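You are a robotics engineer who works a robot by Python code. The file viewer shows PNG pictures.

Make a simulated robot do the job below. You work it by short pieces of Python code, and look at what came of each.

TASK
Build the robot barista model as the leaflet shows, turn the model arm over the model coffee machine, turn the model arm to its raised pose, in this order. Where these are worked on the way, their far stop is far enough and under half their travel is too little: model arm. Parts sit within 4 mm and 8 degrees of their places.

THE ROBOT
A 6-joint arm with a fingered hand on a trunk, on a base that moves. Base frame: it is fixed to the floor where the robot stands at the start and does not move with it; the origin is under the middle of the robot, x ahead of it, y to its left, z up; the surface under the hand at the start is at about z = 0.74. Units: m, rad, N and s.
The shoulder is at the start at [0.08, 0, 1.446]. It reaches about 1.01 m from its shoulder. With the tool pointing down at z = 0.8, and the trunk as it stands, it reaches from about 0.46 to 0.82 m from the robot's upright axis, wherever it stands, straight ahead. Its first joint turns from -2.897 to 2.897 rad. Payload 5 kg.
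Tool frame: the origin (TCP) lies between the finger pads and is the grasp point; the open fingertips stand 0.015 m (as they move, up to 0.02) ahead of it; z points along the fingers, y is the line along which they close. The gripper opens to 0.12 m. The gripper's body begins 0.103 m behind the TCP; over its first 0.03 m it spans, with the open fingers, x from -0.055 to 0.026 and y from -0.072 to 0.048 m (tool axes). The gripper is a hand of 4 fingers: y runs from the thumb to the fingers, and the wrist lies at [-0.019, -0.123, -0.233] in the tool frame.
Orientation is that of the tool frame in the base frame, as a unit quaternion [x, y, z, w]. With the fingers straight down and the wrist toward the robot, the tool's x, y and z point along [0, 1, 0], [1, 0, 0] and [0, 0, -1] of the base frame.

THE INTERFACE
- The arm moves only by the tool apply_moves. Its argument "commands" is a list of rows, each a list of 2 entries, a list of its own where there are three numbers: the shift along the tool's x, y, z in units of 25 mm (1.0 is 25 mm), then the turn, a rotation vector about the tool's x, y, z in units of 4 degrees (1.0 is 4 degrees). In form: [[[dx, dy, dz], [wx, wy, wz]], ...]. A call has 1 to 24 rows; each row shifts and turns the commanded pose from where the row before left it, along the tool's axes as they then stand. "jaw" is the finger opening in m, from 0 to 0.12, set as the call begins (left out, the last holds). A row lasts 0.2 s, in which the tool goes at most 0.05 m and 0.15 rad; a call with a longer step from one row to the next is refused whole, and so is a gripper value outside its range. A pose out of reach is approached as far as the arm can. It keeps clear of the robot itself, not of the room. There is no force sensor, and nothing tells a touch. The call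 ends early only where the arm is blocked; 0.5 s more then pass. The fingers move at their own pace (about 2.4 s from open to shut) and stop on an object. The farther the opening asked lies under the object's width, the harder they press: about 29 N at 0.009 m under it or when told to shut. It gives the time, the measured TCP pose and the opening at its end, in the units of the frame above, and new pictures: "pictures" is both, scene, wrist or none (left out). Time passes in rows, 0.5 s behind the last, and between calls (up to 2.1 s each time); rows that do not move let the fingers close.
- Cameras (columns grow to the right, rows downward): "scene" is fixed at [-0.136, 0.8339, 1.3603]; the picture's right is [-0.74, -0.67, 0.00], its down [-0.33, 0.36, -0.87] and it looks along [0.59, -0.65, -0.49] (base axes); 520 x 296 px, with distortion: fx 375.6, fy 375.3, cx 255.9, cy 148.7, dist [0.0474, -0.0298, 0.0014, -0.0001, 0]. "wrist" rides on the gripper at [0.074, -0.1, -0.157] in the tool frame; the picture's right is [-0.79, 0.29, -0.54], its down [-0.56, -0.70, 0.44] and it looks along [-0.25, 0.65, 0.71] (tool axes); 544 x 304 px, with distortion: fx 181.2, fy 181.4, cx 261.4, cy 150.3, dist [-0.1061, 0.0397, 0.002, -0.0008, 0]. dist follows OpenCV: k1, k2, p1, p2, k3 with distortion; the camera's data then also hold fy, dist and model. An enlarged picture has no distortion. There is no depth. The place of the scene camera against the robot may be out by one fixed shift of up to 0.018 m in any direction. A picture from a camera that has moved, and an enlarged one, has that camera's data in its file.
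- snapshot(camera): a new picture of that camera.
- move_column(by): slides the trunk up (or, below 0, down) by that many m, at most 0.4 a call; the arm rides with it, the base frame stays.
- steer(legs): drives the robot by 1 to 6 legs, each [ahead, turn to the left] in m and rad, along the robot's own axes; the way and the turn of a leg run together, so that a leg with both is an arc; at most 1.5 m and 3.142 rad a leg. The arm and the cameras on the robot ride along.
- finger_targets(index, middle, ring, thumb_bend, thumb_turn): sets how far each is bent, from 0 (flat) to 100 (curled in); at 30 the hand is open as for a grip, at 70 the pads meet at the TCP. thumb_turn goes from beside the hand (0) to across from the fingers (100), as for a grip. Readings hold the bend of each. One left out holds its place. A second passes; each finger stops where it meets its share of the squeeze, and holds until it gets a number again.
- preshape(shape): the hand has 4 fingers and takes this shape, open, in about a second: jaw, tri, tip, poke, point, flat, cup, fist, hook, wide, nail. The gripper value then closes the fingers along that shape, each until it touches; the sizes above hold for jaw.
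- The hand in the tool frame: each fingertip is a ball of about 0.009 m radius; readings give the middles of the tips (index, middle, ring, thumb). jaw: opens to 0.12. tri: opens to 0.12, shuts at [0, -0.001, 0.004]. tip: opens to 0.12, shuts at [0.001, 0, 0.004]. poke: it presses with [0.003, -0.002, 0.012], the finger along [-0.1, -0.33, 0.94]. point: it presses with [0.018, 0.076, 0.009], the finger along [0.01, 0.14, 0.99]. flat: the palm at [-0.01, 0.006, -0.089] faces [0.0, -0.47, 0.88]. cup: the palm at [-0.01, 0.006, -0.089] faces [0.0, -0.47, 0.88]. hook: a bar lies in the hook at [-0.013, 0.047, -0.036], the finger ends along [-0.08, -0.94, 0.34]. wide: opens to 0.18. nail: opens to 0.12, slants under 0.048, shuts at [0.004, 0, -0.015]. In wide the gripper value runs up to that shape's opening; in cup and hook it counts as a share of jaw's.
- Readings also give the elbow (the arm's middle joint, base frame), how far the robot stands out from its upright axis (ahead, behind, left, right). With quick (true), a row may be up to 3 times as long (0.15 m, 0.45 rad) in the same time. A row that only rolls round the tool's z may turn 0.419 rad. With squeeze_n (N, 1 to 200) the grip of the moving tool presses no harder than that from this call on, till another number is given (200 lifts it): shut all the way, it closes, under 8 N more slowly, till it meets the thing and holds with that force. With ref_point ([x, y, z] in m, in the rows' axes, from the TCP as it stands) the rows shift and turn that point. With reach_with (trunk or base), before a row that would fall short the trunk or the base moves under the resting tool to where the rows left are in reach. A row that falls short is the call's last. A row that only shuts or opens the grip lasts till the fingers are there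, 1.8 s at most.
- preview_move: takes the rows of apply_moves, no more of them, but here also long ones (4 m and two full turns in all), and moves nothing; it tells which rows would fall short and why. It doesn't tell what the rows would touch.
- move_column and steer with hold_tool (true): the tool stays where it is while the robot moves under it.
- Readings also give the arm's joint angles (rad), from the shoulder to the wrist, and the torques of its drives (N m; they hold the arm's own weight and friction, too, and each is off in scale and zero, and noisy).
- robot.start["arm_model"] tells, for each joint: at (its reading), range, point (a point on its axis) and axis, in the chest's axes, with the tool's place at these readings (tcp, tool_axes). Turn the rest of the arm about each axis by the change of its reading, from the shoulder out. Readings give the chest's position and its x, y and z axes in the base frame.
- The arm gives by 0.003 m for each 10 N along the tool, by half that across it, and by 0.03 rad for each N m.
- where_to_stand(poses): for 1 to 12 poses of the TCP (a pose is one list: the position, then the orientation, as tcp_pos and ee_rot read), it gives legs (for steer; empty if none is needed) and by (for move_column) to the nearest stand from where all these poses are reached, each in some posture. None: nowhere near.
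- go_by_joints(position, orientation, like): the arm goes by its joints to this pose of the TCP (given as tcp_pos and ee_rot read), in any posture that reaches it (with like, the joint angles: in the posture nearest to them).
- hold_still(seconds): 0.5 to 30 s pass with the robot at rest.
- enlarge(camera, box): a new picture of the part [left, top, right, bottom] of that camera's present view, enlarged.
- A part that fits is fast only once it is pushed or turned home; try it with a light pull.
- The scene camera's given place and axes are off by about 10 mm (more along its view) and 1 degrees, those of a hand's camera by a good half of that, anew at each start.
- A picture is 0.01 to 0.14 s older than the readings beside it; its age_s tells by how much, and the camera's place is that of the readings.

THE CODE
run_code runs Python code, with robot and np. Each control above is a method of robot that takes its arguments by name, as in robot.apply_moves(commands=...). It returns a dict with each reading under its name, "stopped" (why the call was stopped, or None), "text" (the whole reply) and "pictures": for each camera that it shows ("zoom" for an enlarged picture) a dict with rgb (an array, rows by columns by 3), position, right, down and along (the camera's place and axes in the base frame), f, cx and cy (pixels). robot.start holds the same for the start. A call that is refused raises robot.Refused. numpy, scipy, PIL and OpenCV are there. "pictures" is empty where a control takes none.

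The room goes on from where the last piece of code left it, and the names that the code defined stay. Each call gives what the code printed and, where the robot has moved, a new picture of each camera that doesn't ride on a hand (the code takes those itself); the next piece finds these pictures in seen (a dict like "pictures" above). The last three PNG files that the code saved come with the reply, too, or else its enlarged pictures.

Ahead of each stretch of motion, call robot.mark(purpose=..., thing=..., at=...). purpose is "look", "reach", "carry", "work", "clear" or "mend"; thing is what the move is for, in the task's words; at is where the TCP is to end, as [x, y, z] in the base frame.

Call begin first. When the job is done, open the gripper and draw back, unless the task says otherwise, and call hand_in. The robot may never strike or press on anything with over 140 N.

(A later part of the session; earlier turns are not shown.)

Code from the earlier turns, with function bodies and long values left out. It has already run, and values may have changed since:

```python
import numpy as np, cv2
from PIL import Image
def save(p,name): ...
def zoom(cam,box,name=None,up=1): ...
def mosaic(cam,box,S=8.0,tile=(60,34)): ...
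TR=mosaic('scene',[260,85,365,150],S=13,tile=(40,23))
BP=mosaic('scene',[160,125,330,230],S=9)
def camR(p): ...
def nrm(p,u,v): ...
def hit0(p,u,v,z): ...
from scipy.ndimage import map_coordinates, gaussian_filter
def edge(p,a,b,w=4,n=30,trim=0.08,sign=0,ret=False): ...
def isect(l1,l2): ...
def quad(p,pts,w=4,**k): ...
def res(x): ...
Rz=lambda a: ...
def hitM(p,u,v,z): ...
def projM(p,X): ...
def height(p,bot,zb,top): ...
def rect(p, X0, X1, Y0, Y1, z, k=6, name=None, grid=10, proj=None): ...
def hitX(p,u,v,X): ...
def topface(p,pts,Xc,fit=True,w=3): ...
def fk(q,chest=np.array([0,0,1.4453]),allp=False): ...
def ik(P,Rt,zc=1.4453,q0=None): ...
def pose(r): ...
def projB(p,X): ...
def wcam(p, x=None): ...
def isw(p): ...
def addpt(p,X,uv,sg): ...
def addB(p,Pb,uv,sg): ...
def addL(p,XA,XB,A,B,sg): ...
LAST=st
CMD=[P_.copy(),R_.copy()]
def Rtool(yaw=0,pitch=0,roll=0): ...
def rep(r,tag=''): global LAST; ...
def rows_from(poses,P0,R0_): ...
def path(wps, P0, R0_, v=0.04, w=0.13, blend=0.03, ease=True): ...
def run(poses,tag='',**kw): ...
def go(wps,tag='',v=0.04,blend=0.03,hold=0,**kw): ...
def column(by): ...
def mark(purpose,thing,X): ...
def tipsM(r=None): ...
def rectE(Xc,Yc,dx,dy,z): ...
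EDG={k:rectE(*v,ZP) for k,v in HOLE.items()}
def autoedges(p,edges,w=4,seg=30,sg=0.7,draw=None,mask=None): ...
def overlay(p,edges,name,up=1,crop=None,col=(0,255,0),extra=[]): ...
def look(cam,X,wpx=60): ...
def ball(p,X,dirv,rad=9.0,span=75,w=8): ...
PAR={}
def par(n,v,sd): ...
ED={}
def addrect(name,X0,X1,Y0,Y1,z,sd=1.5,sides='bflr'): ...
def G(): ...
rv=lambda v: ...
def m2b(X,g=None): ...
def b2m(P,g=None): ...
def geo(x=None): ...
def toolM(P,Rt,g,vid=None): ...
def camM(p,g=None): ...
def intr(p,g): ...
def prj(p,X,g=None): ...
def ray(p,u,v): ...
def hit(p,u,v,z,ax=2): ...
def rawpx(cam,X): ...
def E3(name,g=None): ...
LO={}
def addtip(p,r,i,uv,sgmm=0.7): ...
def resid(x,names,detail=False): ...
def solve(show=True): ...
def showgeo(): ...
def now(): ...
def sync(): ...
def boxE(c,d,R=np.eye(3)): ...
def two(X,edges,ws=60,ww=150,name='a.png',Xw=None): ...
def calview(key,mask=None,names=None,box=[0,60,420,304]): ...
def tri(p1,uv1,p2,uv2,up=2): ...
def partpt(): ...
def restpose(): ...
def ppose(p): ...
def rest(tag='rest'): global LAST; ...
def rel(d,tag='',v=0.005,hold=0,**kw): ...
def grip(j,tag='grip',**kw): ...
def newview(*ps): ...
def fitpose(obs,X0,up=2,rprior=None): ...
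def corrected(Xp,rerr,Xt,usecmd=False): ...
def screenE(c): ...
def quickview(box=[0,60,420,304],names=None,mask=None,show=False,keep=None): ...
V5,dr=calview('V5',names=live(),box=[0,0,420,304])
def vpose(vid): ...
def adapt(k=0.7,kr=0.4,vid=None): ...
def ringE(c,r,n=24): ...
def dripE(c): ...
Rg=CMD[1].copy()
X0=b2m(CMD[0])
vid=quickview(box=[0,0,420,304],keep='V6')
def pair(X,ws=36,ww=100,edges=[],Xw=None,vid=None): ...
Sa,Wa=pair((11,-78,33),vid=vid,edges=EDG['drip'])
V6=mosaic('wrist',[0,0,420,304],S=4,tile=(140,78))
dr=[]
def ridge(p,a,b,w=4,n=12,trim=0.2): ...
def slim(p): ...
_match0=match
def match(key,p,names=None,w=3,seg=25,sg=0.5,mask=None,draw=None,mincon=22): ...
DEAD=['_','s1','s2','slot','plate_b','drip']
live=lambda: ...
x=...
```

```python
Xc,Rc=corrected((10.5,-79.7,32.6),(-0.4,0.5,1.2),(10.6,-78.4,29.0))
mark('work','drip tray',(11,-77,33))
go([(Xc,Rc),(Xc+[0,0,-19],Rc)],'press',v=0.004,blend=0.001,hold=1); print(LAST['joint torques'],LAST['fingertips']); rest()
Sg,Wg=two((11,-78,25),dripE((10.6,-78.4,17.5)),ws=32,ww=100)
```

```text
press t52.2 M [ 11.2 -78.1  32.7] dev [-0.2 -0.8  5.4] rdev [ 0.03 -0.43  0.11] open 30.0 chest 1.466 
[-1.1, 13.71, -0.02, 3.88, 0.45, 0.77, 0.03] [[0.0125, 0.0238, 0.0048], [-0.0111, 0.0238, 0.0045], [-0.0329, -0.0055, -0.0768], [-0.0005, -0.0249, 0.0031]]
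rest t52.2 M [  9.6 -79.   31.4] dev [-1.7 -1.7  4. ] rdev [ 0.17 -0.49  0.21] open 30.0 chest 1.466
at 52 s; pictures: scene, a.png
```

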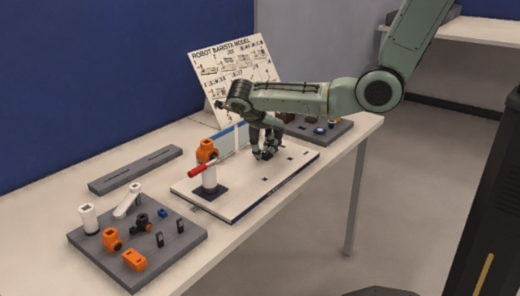

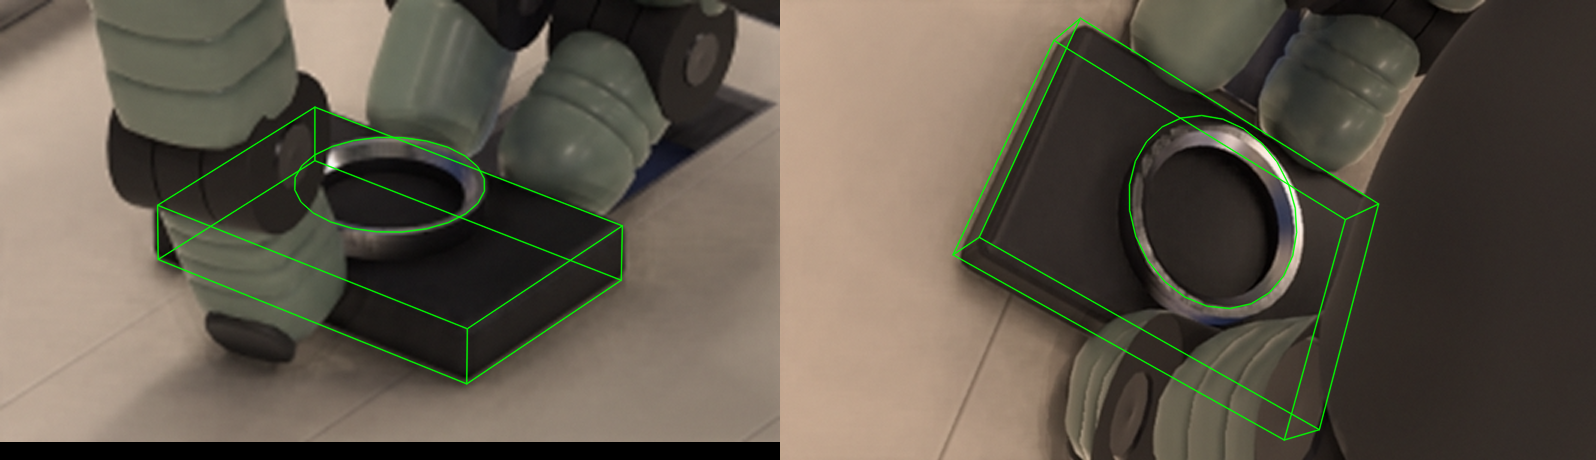

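```python
def shift(p0,p1,X,hw=30,sr=25):
    u,v=prj(p0,X)[0].round().astype(int); g=lambda p:cv2.GaussianBlur(np.asarray(p['rgb']).astype(np.float32),(0,0),0.8)
    T=g(p0)[v-hw:v+hw,u-hw:u+hw]; y0=max(v-hw-sr,0);x0=max(u-hw-sr,0); I=g(p1)[y0:v+hw+sr,x0:u+hw+sr]
    m=cv2.matchTemplate(I,T,cv2.TM_CCOEFF_NORMED); j,i=np.unravel_index(m.argmax(),m.shape)
    sub=lambda a,b,c:0.5*(a-c)/(a-2*b+c)
    dx=i+x0-(u-hw)+(sub(*m[j,i-1:i+2]) if 0<i<m.shape[1]-1 else 0); dy=j+y0-(v-hw)+(sub(*m[j-1:j+2,i]) if 0<j<m.shape[0]-1 else 0)
    ez=prj(p0,np.array(X)+[0,0,1.])[0]-prj(p0,X)[0]
    return 'rise %.2f mm (px %.1f %.1f, ncc %.2f)'%(np.array([dx,dy])@ez/(ez@ez),dx,dy,m.max())
def pull(dz,X,ws=32,hw=25,v=0.005,**kw):
    p0=look('scene',X,ws); rel((0,0,dz),'pull',v=v,hold=1,**kw); p1=look('scene',X,ws); print(shift(p0,p1,X,hw))
    Image.fromarray(np.hstack([p0['rgb'],p1['rgb']]).astype(np.uint8)).save('a.png'); return p0,p1
pull(9.2,(-15,-85,21));
```

```text
pull t53.4 M [  9.8 -78.8  35.8] dev [-1.6 -1.5 -0.7] rdev [ 0.04 -0.09  0.22] open 28.8 chest 1.466 
   tq [-1.2, 19.8, 0.38, 7.53, -1.4, 0.29, 0.06] tips [[11.0, 23.7, 5.0], [-11.2, 24.6, 5.2], [0.2, -25.3, 4.2]]
rest t53.4 M [ 11.2 -76.7  35.3] dev [-0.2  0.6 -1.2] rdev [ 0.23 -0.12  0.24] open 28.8 chest 1.466 
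rise -0.02 mm (px 0.1 0.1, ncc 1.00)
at 53 s; pictures: scene, a.png
```

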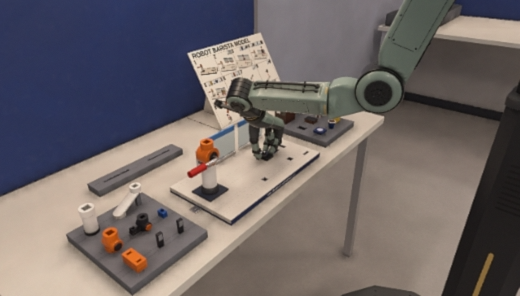

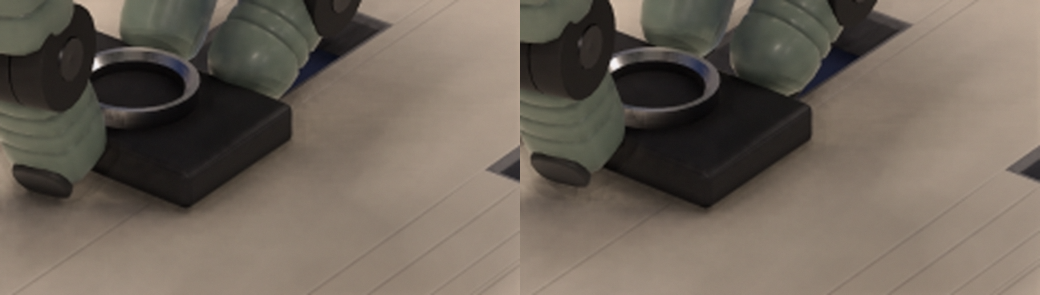

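```python
print('cup',tri(TR,(930.5,468),V6,(1294,368),1),'sign',tri(TR,(1057,263),V6,(1342,258),1),'carton',tri(TR,(782,217),V6,(1243,176),1))
Hs=mosaic('scene',[235,90,300,165],S=10,tile=(50,28))
P,Rr=pose(LAST); tm=lambda t:b2m(P+Rr@np.array(t)/1e3)
E=[(tm((-35,y,-100)),tm((-35,y,10))) for y in (0,20,40,60)]+[(tm((-35,-10,z)),tm((-35,70,z))) for z in (0,-20,-40,-60,-80,-100)]
overlay(Hs,E,'a.png',up=1.4);
```

```text
cup (array([ -58.8, -388. ,   48.6]), 0.1) sign (array([ -52.8, -465.8,   83.4]), 1.8) carton (array([  25.9, -447.3,   83. ]), 0.4)
at 53 s; pictures: a.png
```

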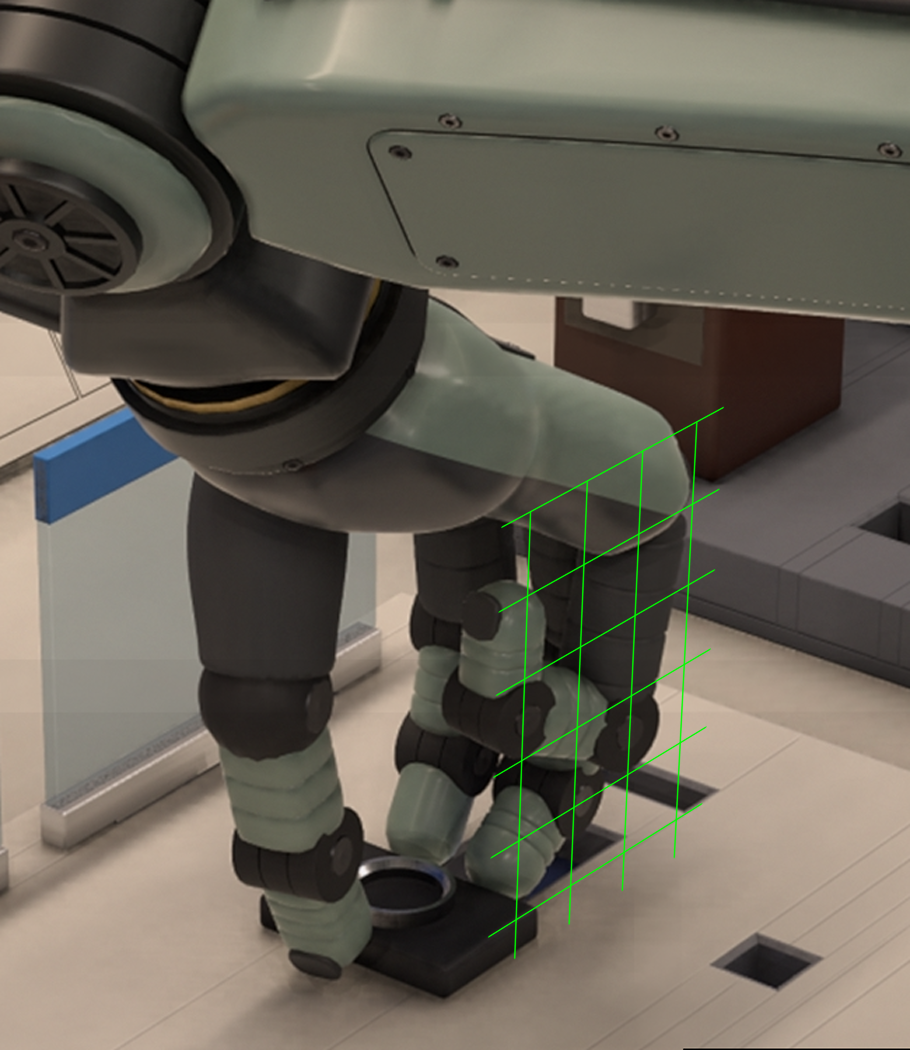

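```python
adapt(0.3,0)
def toolpt(X,yaw,t): # TCP such that tool-frame point t (mm) is at X
    return np.array(X,float)-geo()[0].T@Rtool(yaw)@np.array(t,float)
CUP=np.array([-60,-385,21.7]); Xg=toolpt(CUP+[0,0,19.3],45,(0,1.3,4.5)); print(Xg)
q0=np.array(LAST['joint angles'])
for X in (Xg,Xg+[0,0,60],(10,-79,50)): print(ik(m2b(X),Rtool(45),1.466,q0))
mark('clear','drip tray',(11,-78,70))
grip(0.039,'open',squeeze_n=200)
X0=b2m(CMD[0])
mark('reach','cup',Xg)
wp=[(X0+[0,0,35],CMD[1]),((-20,-200,120),Rtool(-30)),(Xg+[0,0,80],Rtool(45)),(Xg+[0,0,28],Rtool(45))]
ps=path([(m2b(X),R_) for X,R_ in wp],*CMD,v=0.045,w=0.14,blend=0.02); print(len(ps))
q=q0
for P,Rr in ps: q,e=ik(P,Rr,1.466,q); print(round(e,4),q.round(2)) if e>1e-4 else None
run(ps,'reach'); rest(); print(LAST['fingertips'])
vid=quickview(box=[0,0,420,304],keep='V7',show=True)
def cupE(c): c=np.array(c,float); return ringE(c+[0,0,28.3],13.4)+ringE(c,8.7)
Sa,Wa=pair(CUP+[0,0,30],ws=44,ww=120,vid=vid,edges=cupE(CUP))
```

```text
[ -60.9192 -385.9192   45.5   ]
(array([ 0.8543,  0.31  ,  0.    ,  1.1648,  0.6394, -1.5709, -1.7307]), np.float64(2.3433910055797206e-10))
(array([ 0.8543,  0.2904,  0.    ,  1.3703,  0.6477, -1.7198, -1.6189]), np.float64(3.1762121760119705e-10))
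(array([ 0.1657,  0.0111,  0.    ,  1.5681,  0.5664, -1.2524, -1.1014]), np.float64(7.388333006055469e-11))
open t54.9 M [  9.9 -78.7  35.9] dev [-1.5 -1.6 -0.2] rdev [ 0.14 -0.32  0.11] open 38.4 chest 1.466 
   tips [[10.8, 27.5, 5.6], [-9.8, 28.5, 4.1], [-0.7, -29.6, 4.2]] [57.0, 57.0, 96.0, 57.0, 100.0]
20
reach t59.4 M [ -62.4 -387.8   72.1] dev [-1.4 -1.9 -1.4] rdev [ 0.1  -0.05  0.28] open 38.4 chest 1.466 
rest t59.4 M [ -61.2 -389.1   72.4] dev [-0.3 -3.2 -1.1] rdev [0.06 0.08 0.31] open 38.4 chest 1.466 
[[0.0108, 0.0275, 0.0056], [-0.0098, 0.0285, 0.0041], [-0.0326, -0.0076, -0.0665], [-0.0007, -0.0296, 0.0042]]
view 7 n 90 corr [ 0.6   1.6  -0.58 -0.15 -2.75 -0.26] med 0.29
at 59 s; pictures: scene, c.png, a.png, b.png
```

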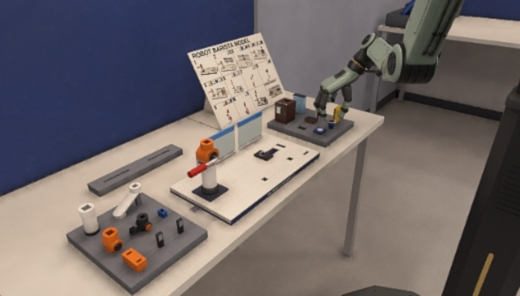

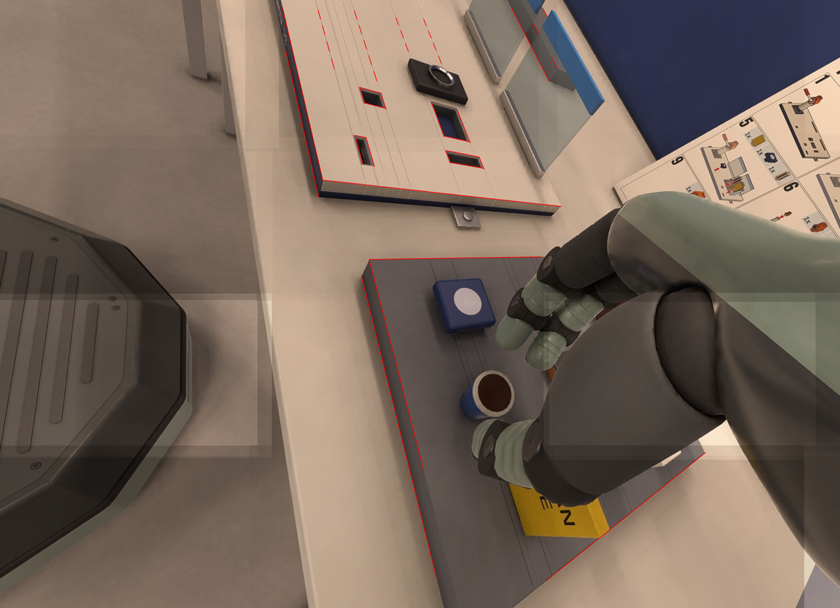

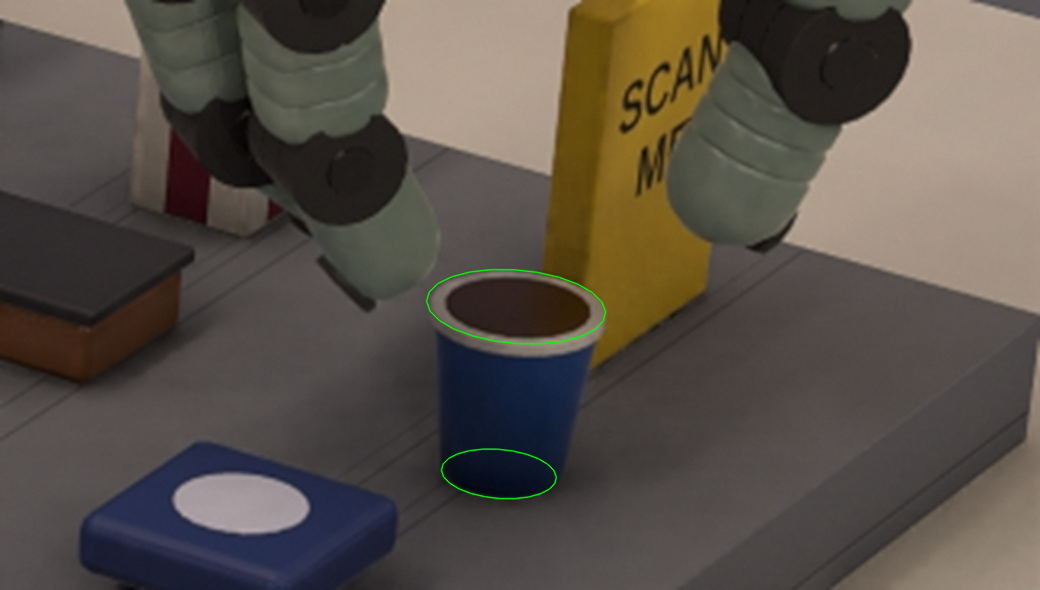

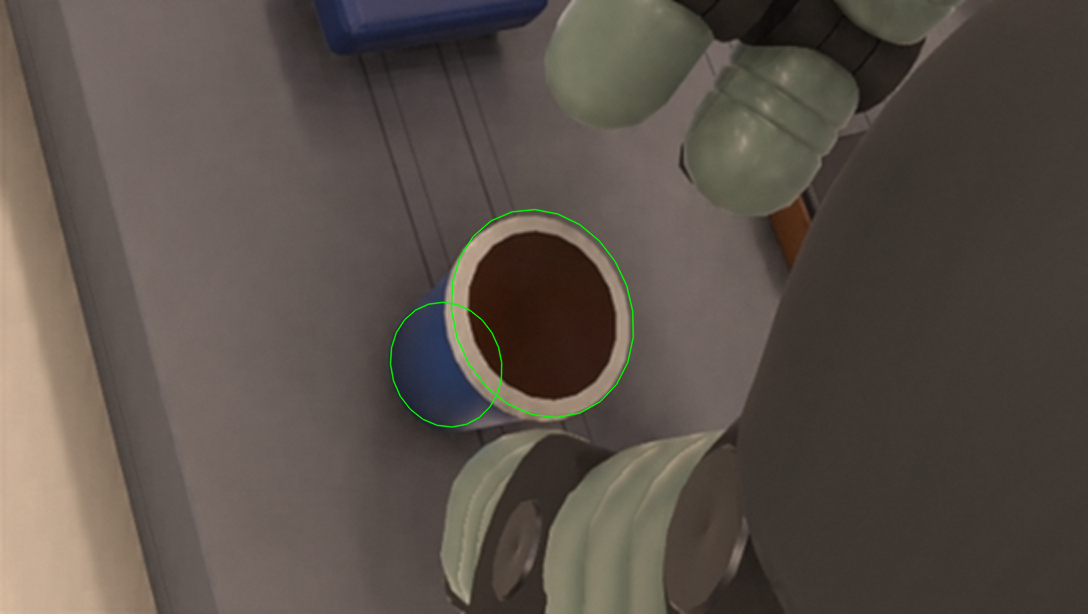

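```python
u2=lambda uv:(np.array(uv,float)+.5)/2-.5
addtip(Sa,LAST,0,u2((380,240))); addtip(Sa,LAST,3,u2((733,180)),1.0); addtip(Wa,LAST,0,u2((609,65))); addtip(Wa,LAST,1,u2((747,152)))
solve(); print(vpose(vid)[0],b2m(CMD[0])); adapt(0.8,0.5,vid)
go([(Xg,Rtool(45))],'down',v=0.012)
grip(0.0,'close',squeeze_n=10); rest()
mark('carry','cup',toolpt((10.6,-78.4,45.2),45,(0,1.3,4.5)))
rel((0,0,25),'lift',v=0.01)
Sg,Wg=two(CUP+[0,0,45],cupE(CUP+[0,0,25]),ws=36,ww=100)
```

```text
yaw=59.16(1.12) Tx=510.58(0.39) Cx=-615.96(1.13) crx=-0.26(1.19) hx=-5.06(0.38) hrx=-0.01(1.34) Ty=119.71(0.38) Cy=736.10(1.21) cry=0.29(1.13) hy=8.23(0.46) hry=-0.63(0.97) Tz=740.30(0.37) Cz=621.18(1.13) crz=0.01(1.00) hz=1.03(0.48) hrz=-5.94(1.25) sf=-0.81(1.50) scx=-0.88(1.37) scy=0.02(1.44) wf=1.13(1.50) wcx=-1.38(1.28) wcy=-1.93(1.38) zP=17.70(0.08) zT=21.69(0.07) z0=0.00(0.01) zS=122.16(0.21)
{'BP': (136, 0.15), 'TL': (67, 0.28), 'TR': (46, 0.15), 'SR': (59, 0.23), 'W0': (79, 0.15), 'V1': (70, 0.19), 'V2': (30, 0.14), 'V3': (42, 0.16), 'V4': (19, 0.14), 'V5': (24, 0.16), 'V6': (23, 0.28), 'BPr': (55, 0.12), 'V7': (90, 0.17)}
tips [[0.3, 0.9], [-1.0, -1.0], [-0.5, 0.5], [-0.4, -0.1], [-0.2, 0.2], [-0.3, -0.6], [-0.7, -0.4], [0.2, 0.4], [1.2, 1.4], [0.3, -0.8], [0.6, 0.1], [-0.6, -0.7], [0.5, -0.3], [0.1, 0.2], [1.0, -0.0], [-0.4, 1.1], [0.6, 0.3], [0.1, -0.3], [-0.5, -1.1], [0.4, -0.2], [0.1, -0.7], [0.4, -0.0], [-0.5, 0.1], [0.5, 1.2], [-0.4, -0.7]]
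[ -60.9871 -388.2004   72.4964] [ -60.9762 -385.8078   73.7729]
down t60.6 M [ -62.4 -384.1   45. ] dev [-1.5  1.8 -0.5] rdev [ 0.    0.   -0.12] open 38.4 chest 1.466 
close t62.1 M [ -62.5 -384.3   45.1] dev [-1.6  1.6 -0.4] rdev [ 0.    0.   -0.23] open 14.4 chest 1.466 
   tips [[11.9, 14.5, 4.6], [-11.1, 17.5, 3.3], [0.3, -18.6, 4.1]] [66.0, 65.0, 97.0, 64.0, 100.0]
rest t62.1 M [ -61.6 -386.5   45. ] dev [-0.7 -0.5 -0.5] rdev [-0.06  0.07 -0.2 ] open 14.4 chest 1.466 
lift t63.4 M [ -61.7 -385.3   69.9] dev [-0.7  0.6 -0.6] rdev [ 0.1  -0.05 -0.33] open 13.8 chest 1.466 
   tq [-1.06, 20.71, 0.36, 6.34, 1.63, 0.05, 0.15] tips [[11.7, 13.1, 5.0], [-11.6, 14.9, 4.2], [-0.5, -17.8, 3.0]]
rest t63.4 M [ -60.5 -385.3   70.1] dev [ 0.4  0.6 -0.4] rdev [-0.04 -0.01 -0.18] open 13.8 chest 1.466
at 63 s; pictures: scene, a.png
```

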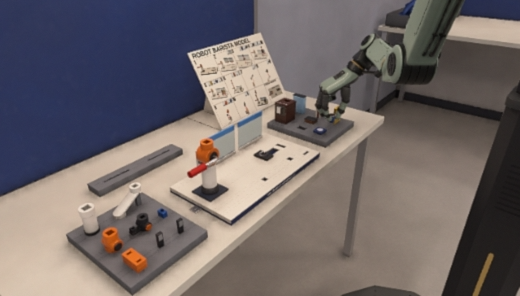

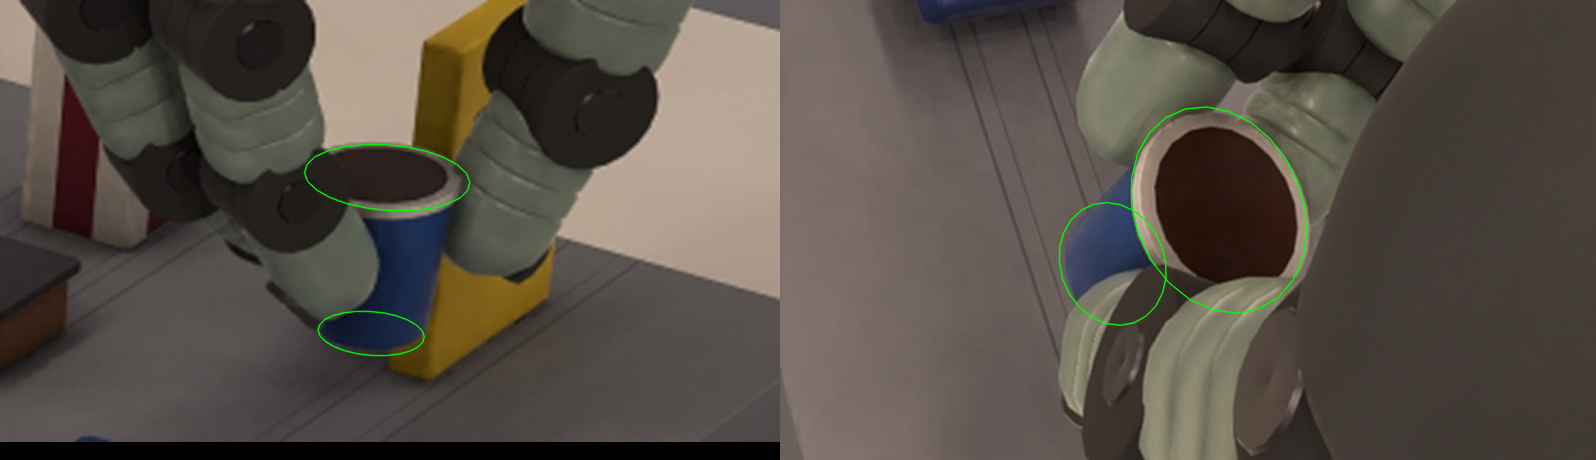

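```python
Rg=CMD[1].copy(); X0=b2m(CMD[0]); off=X0-(CUP+[0,0,25])
RING=np.array([10.6,-78.4,25.9])
go([(X0+[3,15,14],Rg),(RING+off+[0,0,30],Rg),(RING+off+[0,0,9],Rg)],'carry',v=0.035,blend=0.012); rest(); print(LAST['fingertips'])
vid=quickview(box=[0,0,420,304])
Sa,Wa=pair(RING+[0,0,16],ws=30,ww=90,vid=vid,edges=cupE(RING+[0,0,9])+ringE(RING+[0,0,4.8],12.7))
```

```text
carry t66.1 M [ 10.3 -79.6  60. ] dev [ 0.7 -0.2  1.3] rdev [ 0.    0.   -0.33] open 12.8 chest 1.466 
rest t66.1 M [ 12.3 -79.8  59.6] dev [ 2.6 -0.5  0.9] rdev [-0.09  0.05 -0.3 ] open 12.8 chest 1.466 
[[0.0108, 0.0138, 0.0051], [-0.0118, 0.0157, 0.0057], [-0.0331, -0.0055, -0.0769], [0.0007, -0.0181, 0.0024]]
view 8 n 95 corr [-0.65  0.19 -0.12 -0.67 -0.39  1.49] med 0.21
at 66 s; pictures: scene, a.png, b.png
```

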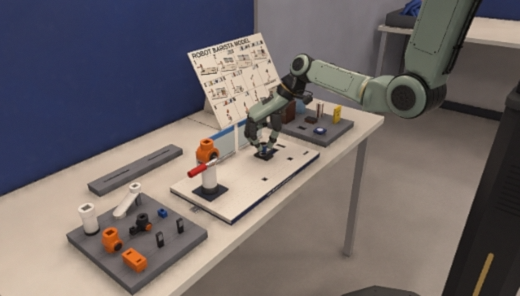

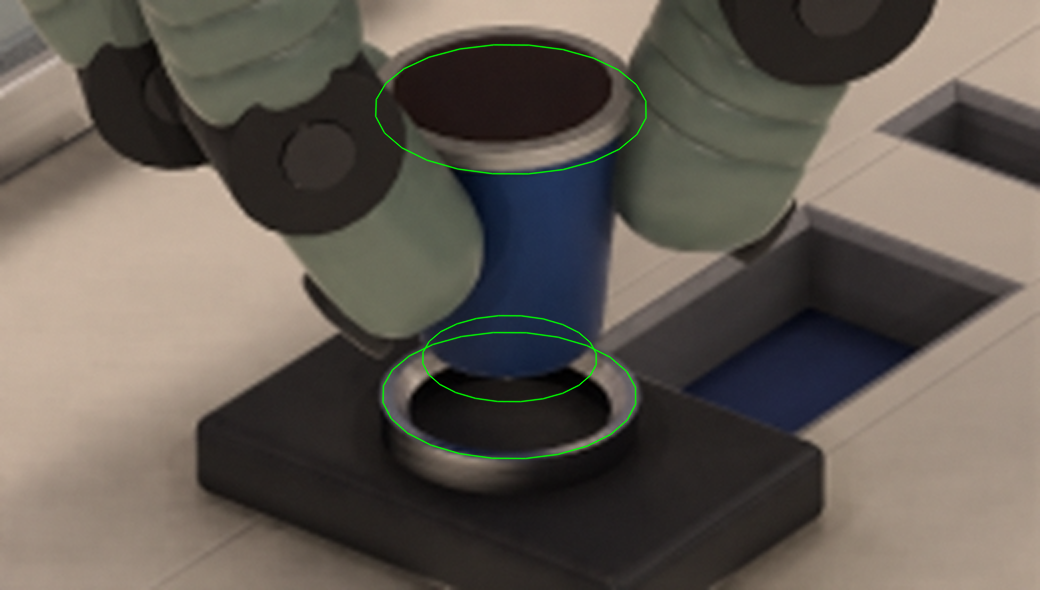

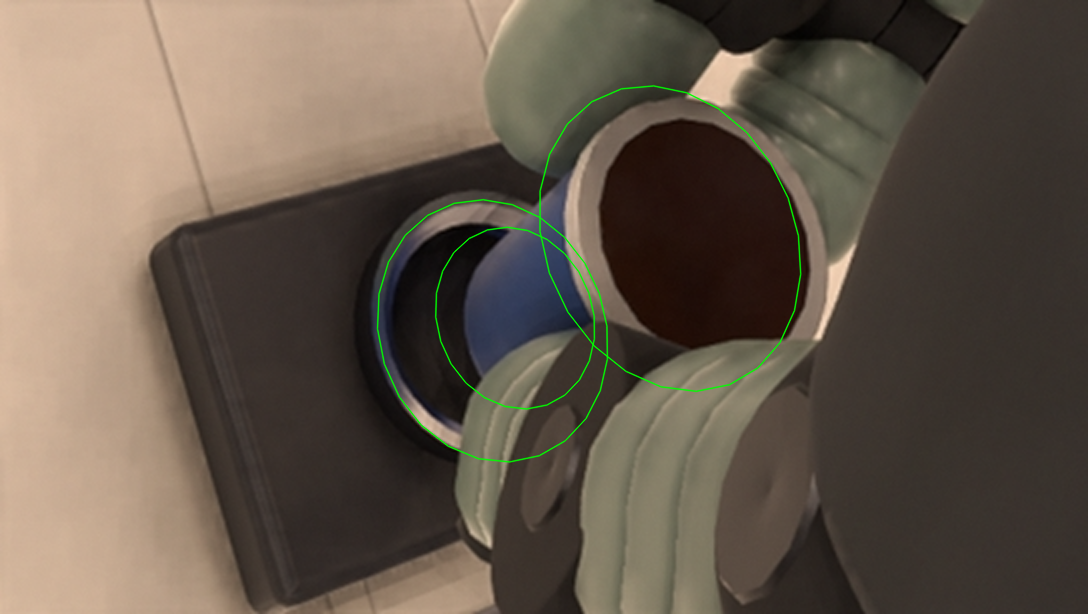

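```python
print('top',tri(Sa,(505,88),Wa,(700,240)),'bot',tri(Sa,(511,335),Wa,(545,328)),'ring',tri(Sa,(510,396),Wa,(486,322)))
print(hit(Wa,*u2((486,322)),30.7),hit(Sa,*u2((510,396)),30.7),vpose(vid)[0],b2m(CMD[0]))
```

```text
top (array([ 12.2, -79.7,  64.3]), 0.1) bot (array([ 12.2, -80.5,  36.2]), 0.4) ring (array([  9.7, -77.7,  31.1]), 0.3)
[  9.7576 -77.6739  30.7   ] [ 10.325  -78.2272  30.7   ] [ 11.6501 -79.6076  59.4588] [  9.6808 -79.3192  58.7   ]
at 66 s; pictures: none, as the robot has not moved
```

```python
X0=b2m(CMD[0]); mark('work','cup',X0+[-2.3,2.5,-10])
go([(X0+[-2.3,2.5,-3],CMD[1]),(X0+[-2.3,2.5,-18],CMD[1])],'press',v=0.004,blend=0.001,hold=1); print(LAST['joint torques'],LAST['fingertips']); rest()
Sg,Wg=two(RING+[0,0,14],cupE((10.2,-78.1,25.9)),ws=30,ww=90)
```

```text
press t67.7 M [  9.  -76.   43.8] dev [1.7 0.8 3.1] rdev [ 0.01 -0.26 -0.23] open 12.4 chest 1.465 
[-1.2, 11.55, -0.06, 4.55, 0.56, 0.34, -0.08] [[0.0114, 0.0096, 0.0053], [-0.012, 0.0149, 0.0044], [-0.0331, -0.0055, -0.0769], [0.0014, -0.0161, 0.0025]]
rest t67.7 M [  8.9 -77.9  43.7] dev [ 1.5 -1.1  3. ] rdev [-0.06 -0.11 -0.23] open 12.4 chest 1.465
at 68 s; pictures: scene, a.png
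```

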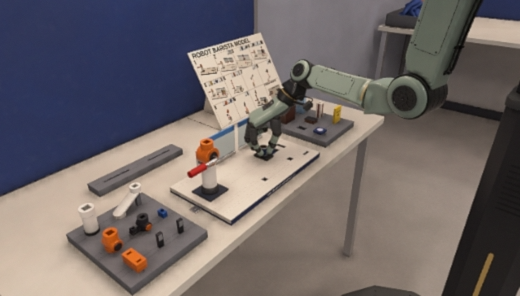

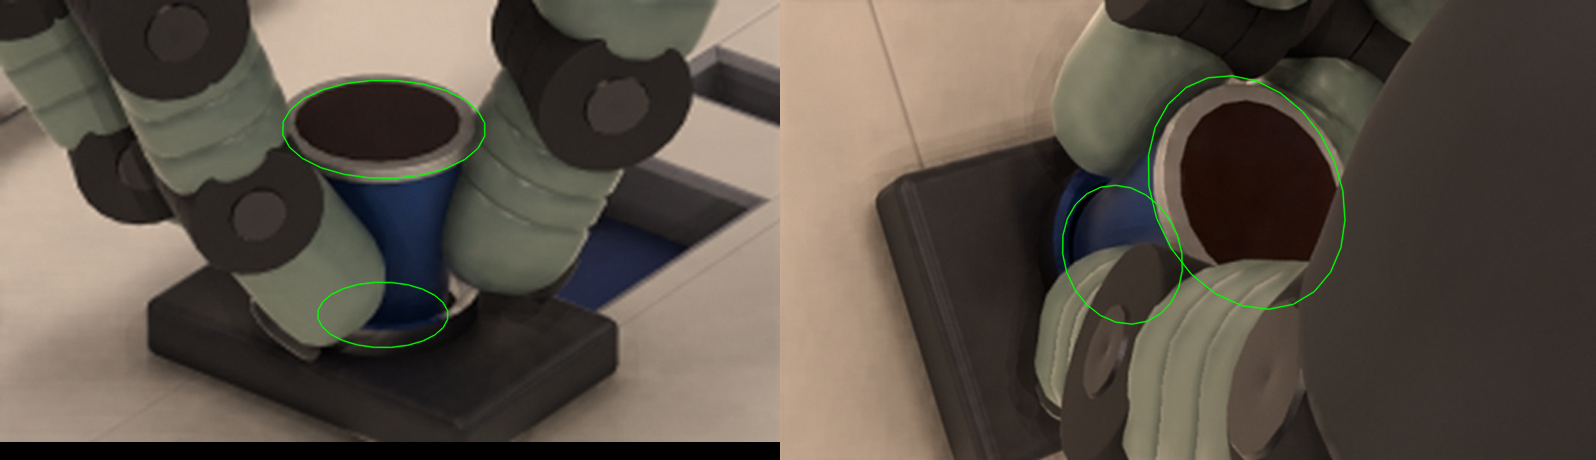

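```python
pull(5.0,(10.2,-78.1,54),ws=30,hw=30);
```

```text
pull t68.6 M [  7.9 -76.2  46.8] dev [0.6 0.6 1.1] rdev [ 0.    0.   -0.23] open 11.1 chest 1.466 
   tq [-0.85, 14.53, 0.29, 8.35, 1.51, 0.42, 0.11] tips [[11.4, 9.6, 5.3], [-11.2, 14.9, 4.0], [0.1, -16.2, 2.6]]
rest t68.6 M [  8.9 -77.2  46.9] dev [ 1.5 -0.3  1.2] rdev [-0.09  0.05 -0.23] open 11.1 chest 1.466 
rise 1.78 mm (px 1.9 -7.9, ncc 0.99)
at 69 s; pictures: scene, a.png
```

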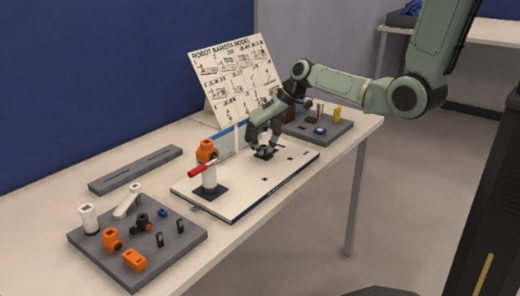

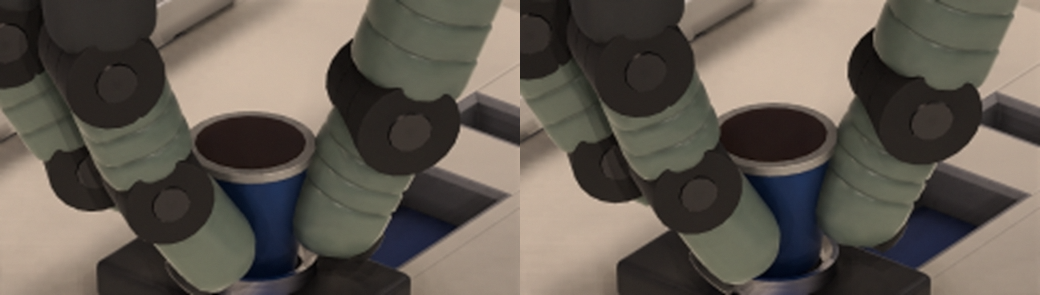

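```python
X0=b2m(CMD[0]); Rg=CMD[1].copy()
go([(X0+[0,0,6],Rg)],'up',v=0.006)
go([(X0+[0,0,-3.2],Rg)],'set',v=0.005)
grip(0.036,'open',squeeze_n=200)
Sg,Wg=two(RING+[0,0,14],cupE((10.2,-78.1,25.9)),ws=30,ww=90)
```

```text
up t69.3 M [  7.7 -75.6  53.4] dev [0.3 1.2 1.7] rdev [-0.05 -0.1  -0.12] open 12.1 chest 1.466 
set t70.1 M [  8.1 -76.8  44.3] dev [0.7 0.  1.8] rdev [ 0.    0.   -0.12] open 12.4 chest 1.466 
open t71.6 M [  7.5 -77.9  43.4] dev [ 0.2 -1.1  0.9] rdev [ 0.    0.   -0.23] open 38.4 chest 1.466 
   tips [[12.0, 26.2, 4.3], [-10.7, 28.2, 3.6], [0.2, -27.5, 3.2]] [58.0, 58.0, 96.0, 57.0, 100.0]
at 72 s; pictures: scene, a.png
```

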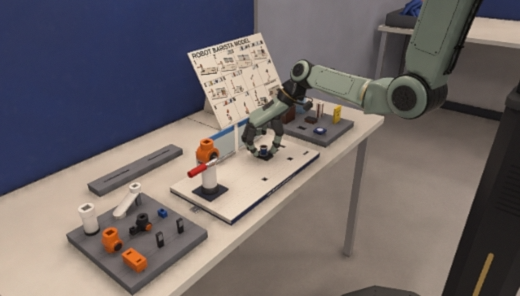

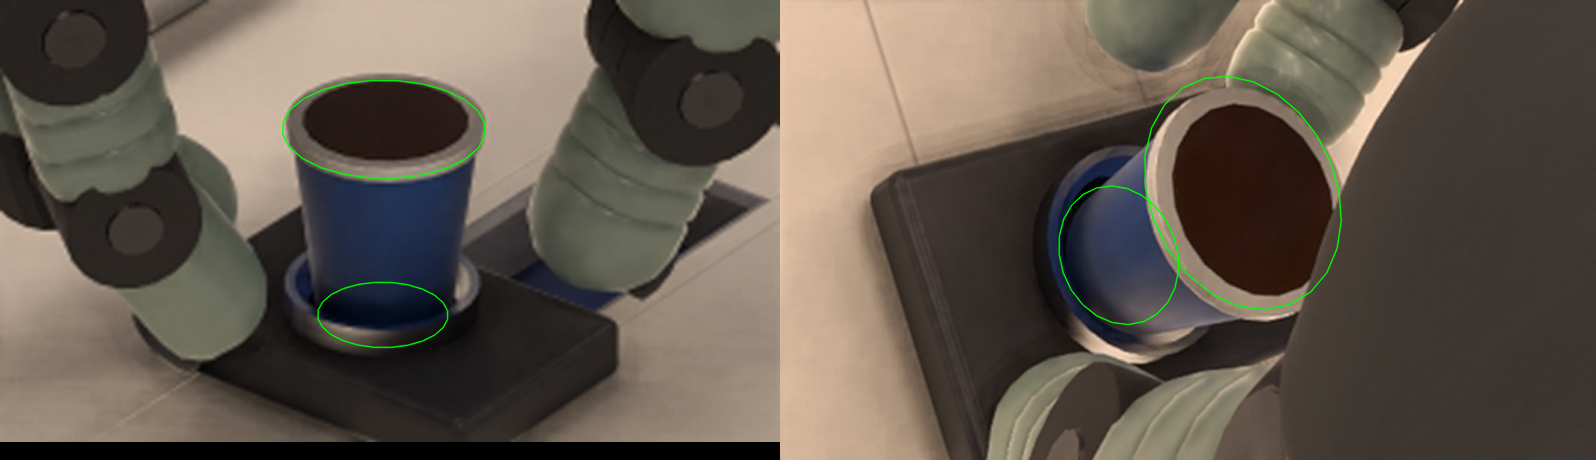

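```python
adapt(0.6,0.3)
Xp=toolpt((10.2,-78.1,68.7),45,(0,2.3,0)); mark('work','cup',Xp)
go([(Xp+[0,0,6],Rg)],'up',v=0.015)
grip(0.0,'shut')
p0=look('scene',(10,-78,45),30)
go([(Xp+[0,0,-11],Rg)],'press',v=0.005,hold=1); print(LAST['joint torques'],LAST['fingertips']); rest()
p1=look('scene',(10,-78,45),30); Image.fromarray(np.hstack([p0['rgb'],p1['rgb']]).astype(np.uint8)).save('a.png')
```

```text
up t72.7 M [  9.3 -78.6  75.8] dev [0.7 1.1 1.1] rdev [-0.05 -0.1  -0.23] open 38.9 chest 1.466 
shut t75.0 M [  9.1 -78.6  75.3] dev [0.5 1.1 0.6] rdev [ 0.    0.   -0.23] open 0.2 chest 1.466 
   tips [[12.1, 5.4, 5.0], [-10.6, 6.3, 4.1], [0.4, -8.6, 2.6]] [70.0, 71.0, 95.0, 70.0, 100.0]
press t76.4 M [ 10.  -78.5  68.8] dev [ 1.4  1.2 11.1] rdev [ 0.27 -0.25 -0.33] open 0.2 chest 1.467 
[-0.86, 3.58, 0.72, -0.08, -1.67, 0.44, -0.12] [[0.011, 0.0025, 0.0041], [-0.0116, 0.0028, 0.003], [-0.0323, -0.0049, -0.0771], [-0.0012, -0.0041, 0.0026]]
rest t76.4 M [  9.4 -78.4  68.2] dev [ 0.8  1.4 10.5] rdev [ 0.18 -0.32 -0.22] open 0.2 chest 1.467
at 76 s; pictures: scene, a.png
```

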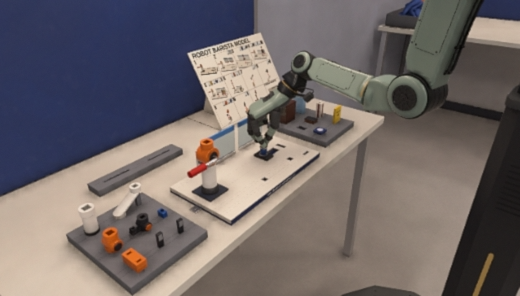

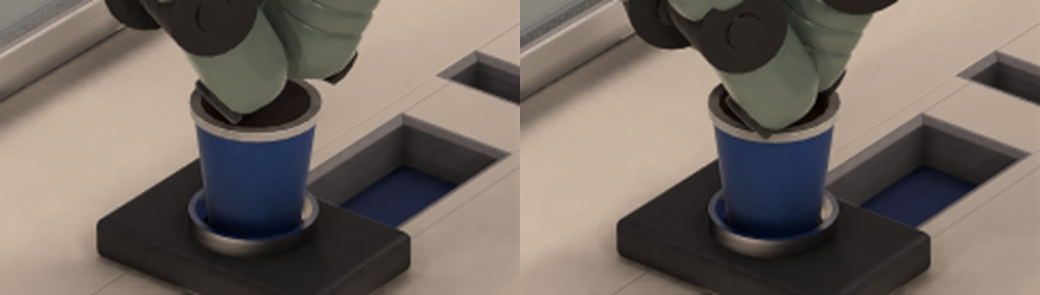

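```python
MACH=np.array([110.2,-338.3,21.7]); Xg=np.array([110.0,-338.3,90.5])
X0=b2m(CMD[0]); mark('clear','cup',X0+[0,0,30])
go([(X0+[0,0,28],Rg)],'up',v=0.02)
mark('reach','coffee machine',Xg)
go([((25,-130,125),Rtool(33)),(Xg+[0,0,48],Rtool(0)),(Xg+[0,0,30],Rtool(0))],'reach',v=0.035,blend=0.02,jaw=0.068); rest(); print(LAST['fingertips'])
vid=quickview(keep='V9',box=[0,0,420,304]); print(vpose(vid)[0]); adapt(0.8,0.5,vid)
go([(Xg,Rtool(0))],'down',v=0.015); rest()
def machE(c): c=np.array(c,float); return boxE(c+[0,0,70.1],(53.6,62,11.4))+boxE(c+[0,0,32],(51,60,64))
Sg,Wg=two(MACH+[0,0,50],machE(MACH),ws=60,ww=160)
```

```text
up t77.4 M [  8.5 -79.6  86.6] dev [-0.   0.1  0.9] rdev [ 0.06 -0.15 -0.33] open 0.2 chest 1.466 
reach t79.8 M [ 109.9 -338.7  121.5] dev [-0.1 -0.4  1. ] rdev [ 0.16 -0.    0.1 ] open 67.0 chest 1.466 
rest t79.8 M [ 110.4 -338.2  121.9] dev [0.4 0.1 1.4] rdev [0.2  0.08 0.06] open 67.0 chest 1.466 
[[0.0118, 0.0415, 0.0047], [-0.0098, 0.0423, 0.006], [-0.0329, -0.008, -0.0649], [0.0008, -0.0441, 0.0042]]
view 9 n 8 corr [-0.17  0.37  0.33 -0.43  0.16  0.08] med 0.62
[ 110.2    -337.7855  122.2373]
down t81.0 M [ 109.8 -338.1   90.6] dev [-0.2  0.2  0.1] rdev [ 0.08 -0.08  0.1 ] open 67.0 chest 1.466 
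rest t81.0 M [ 111.  -338.3   90.2] dev [ 1.   0.  -0.3] rdev [0.24 0.04 0.22] open 67.0 chest 1.466
at 81 s; pictures: scene, a.png
```

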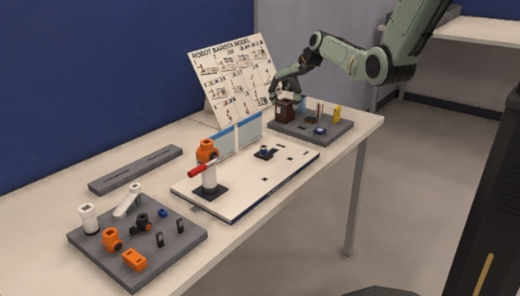

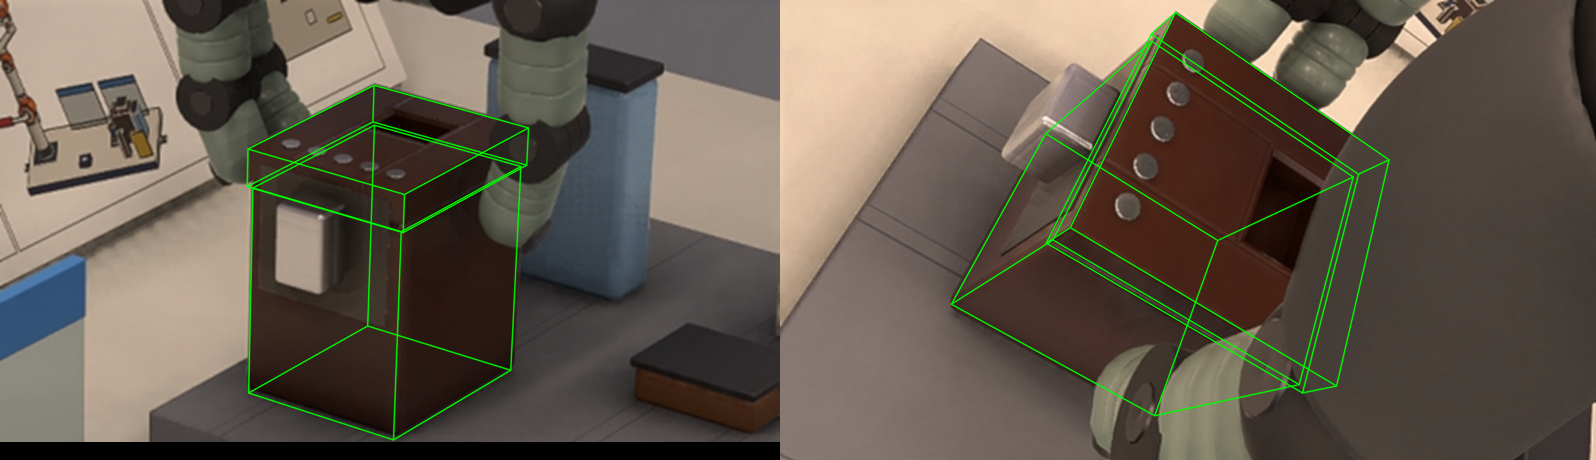

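```python
X0=b2m(CMD[0]); Rg=CMD[1].copy()
go([(X0+[0,0,4],Rg)],'close',v=0.005,hold=3,jaw=0.0); print(LAST['fingertips'])
grip(0.0,'close'); rest()
Xg=b2m(CMD[0]); off=Xg-MACH; SM=np.array([10.6,-125.3,17.5])
mark('carry','coffee machine',SM+off)
ps=path([(m2b(Xg+[0,0,18]),Rg)],*CMD,v=0.009,ease=False)+path([(m2b(X),Rg) for X in (Xg+[0,0,32],SM+off+[0,-150,36],SM+off+[0,-2,28],SM+off+[0,-2,16])],m2b(Xg+[0,0,18]),Rg,v=0.032,blend=0.015)
run(ps,'carry'); rest(); print(LAST['fingertips'])
DEAD+=['mach']
vid=quickview()
Sa,Wa=pair(SM+[0,0,52],ws=66,ww=170,vid=vid,edges=[])
```

```text
close t82.3 M [ 110.6 -338.3   92.8] dev [ 0.6 -0.  -1.7] rdev [ 0.16 -0.17  0.17] open 49.4 chest 1.466 
[[0.0107, 0.0335, 0.004], [-0.0107, 0.0327, 0.0041], [-0.0333, -0.0076, -0.0673], [0.0001, -0.0339, 0.0028]]
close t83.0 M [ 110.6 -338.2   93. ] dev [ 0.6  0.1 -1.5] rdev [ 0.08 -0.08  0.1 ] open 45.9 chest 1.466 
   tips [[10.9, 31.8, 4.3], [-11.8, 31.7, 3.4], [-0.1, -35.0, 2.3]] [55.0, 55.0, 100.0, 55.0, 100.0]
rest t83.0 M [ 111.2 -338.6   93. ] dev [ 1.2 -0.3 -1.5] rdev [ 0.18 -0.02  0.19] open 45.9 chest 1.466 
carry t86.1 M [  11.3 -127.7  105.2] dev [ 0.9 -0.4 -1.1] rdev [ 0.08 -0.08  0.1 ] open 45.7 chest 1.466 
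rest t86.1 M [  11.8 -127.7  104.8] dev [ 1.4 -0.4 -1.5] rdev [0.05 0.02 0.2 ] open 45.7 chest 1.466 
[[0.0109, 0.0318, 0.0043], [-0.0118, 0.0317, 0.0034], [-0.0329, -0.005, -0.0774], [-0.0001, -0.035, 0.0023]]
view 10 n 42 corr [-0.32 -0.13  0.61 -0.69 -0.35 -0.78] med 0.12
at 86 s; pictures: scene, a.png, b.png
```

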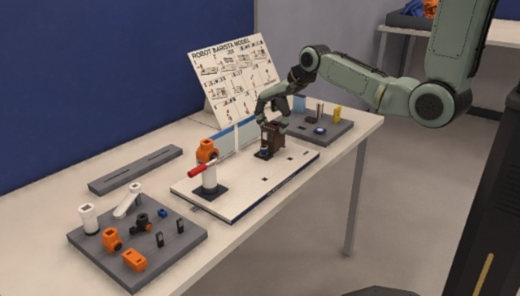

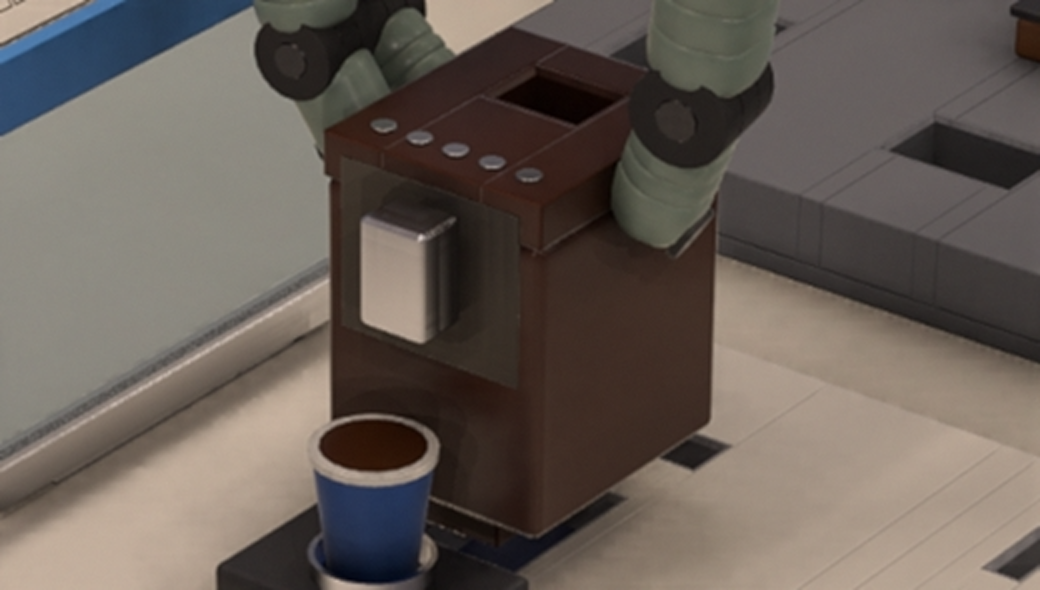

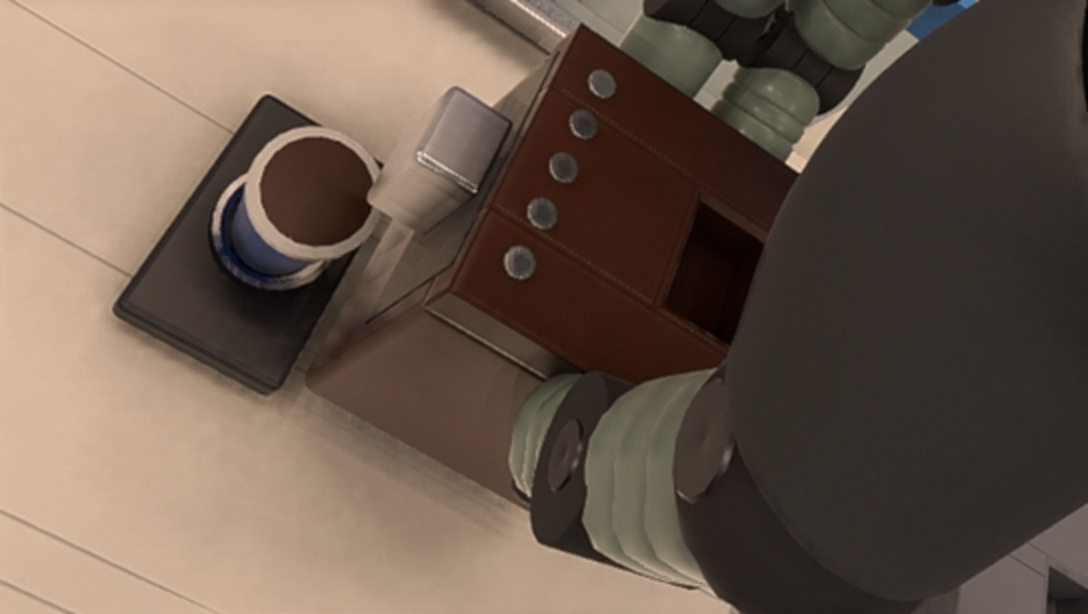

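```python
B1=tri(TR,(233,220),V5,(693,464),1)[0]-MACH; B5=tri(TR,(336,251),V5,(858,574),1)[0]-MACH; FLb=tri(TR,(337,511),V5,(771,741),1)[0]-MACH; print(B1,B5,FLb,hit(TR,456,441,21.7)-MACH)
x=fitpose([(Sa,(384,125),B1),(Sa,(529,175),B5),(Wa,(601,83),B1),(Wa,(519,262),B5),(Sa,(516,26),(26.8,-31,75.8)),(Sa,(325,130),(26.8,31,75.8)),(Wa,(581,23),(26.8,31,75.8)),(Sa,(538,536),FLb),(Wa,(305,385),FLb),(Sa,(711,421),(-25,-30,0))],SM+[0,0,16])
```

```text
[18.3 21.7 76.5] [-17.8  22.   76.5] [-26.2  29.6   1.7] [-24.4616 -34.1813   0.    ]
pose [   9.8  -128.99   34.14   -1.39    0.22   -1.62] res [ 0.3 -0.3 -0.2  0.   0.7  0.6 -0.1 -0.1 -0.  -0.4 -0.4  0.4 -0.5  0.  -0.1 -0.5  0.   0.2 -0.1  0.5]
at 86 s; pictures: none, as the robot has not moved
```

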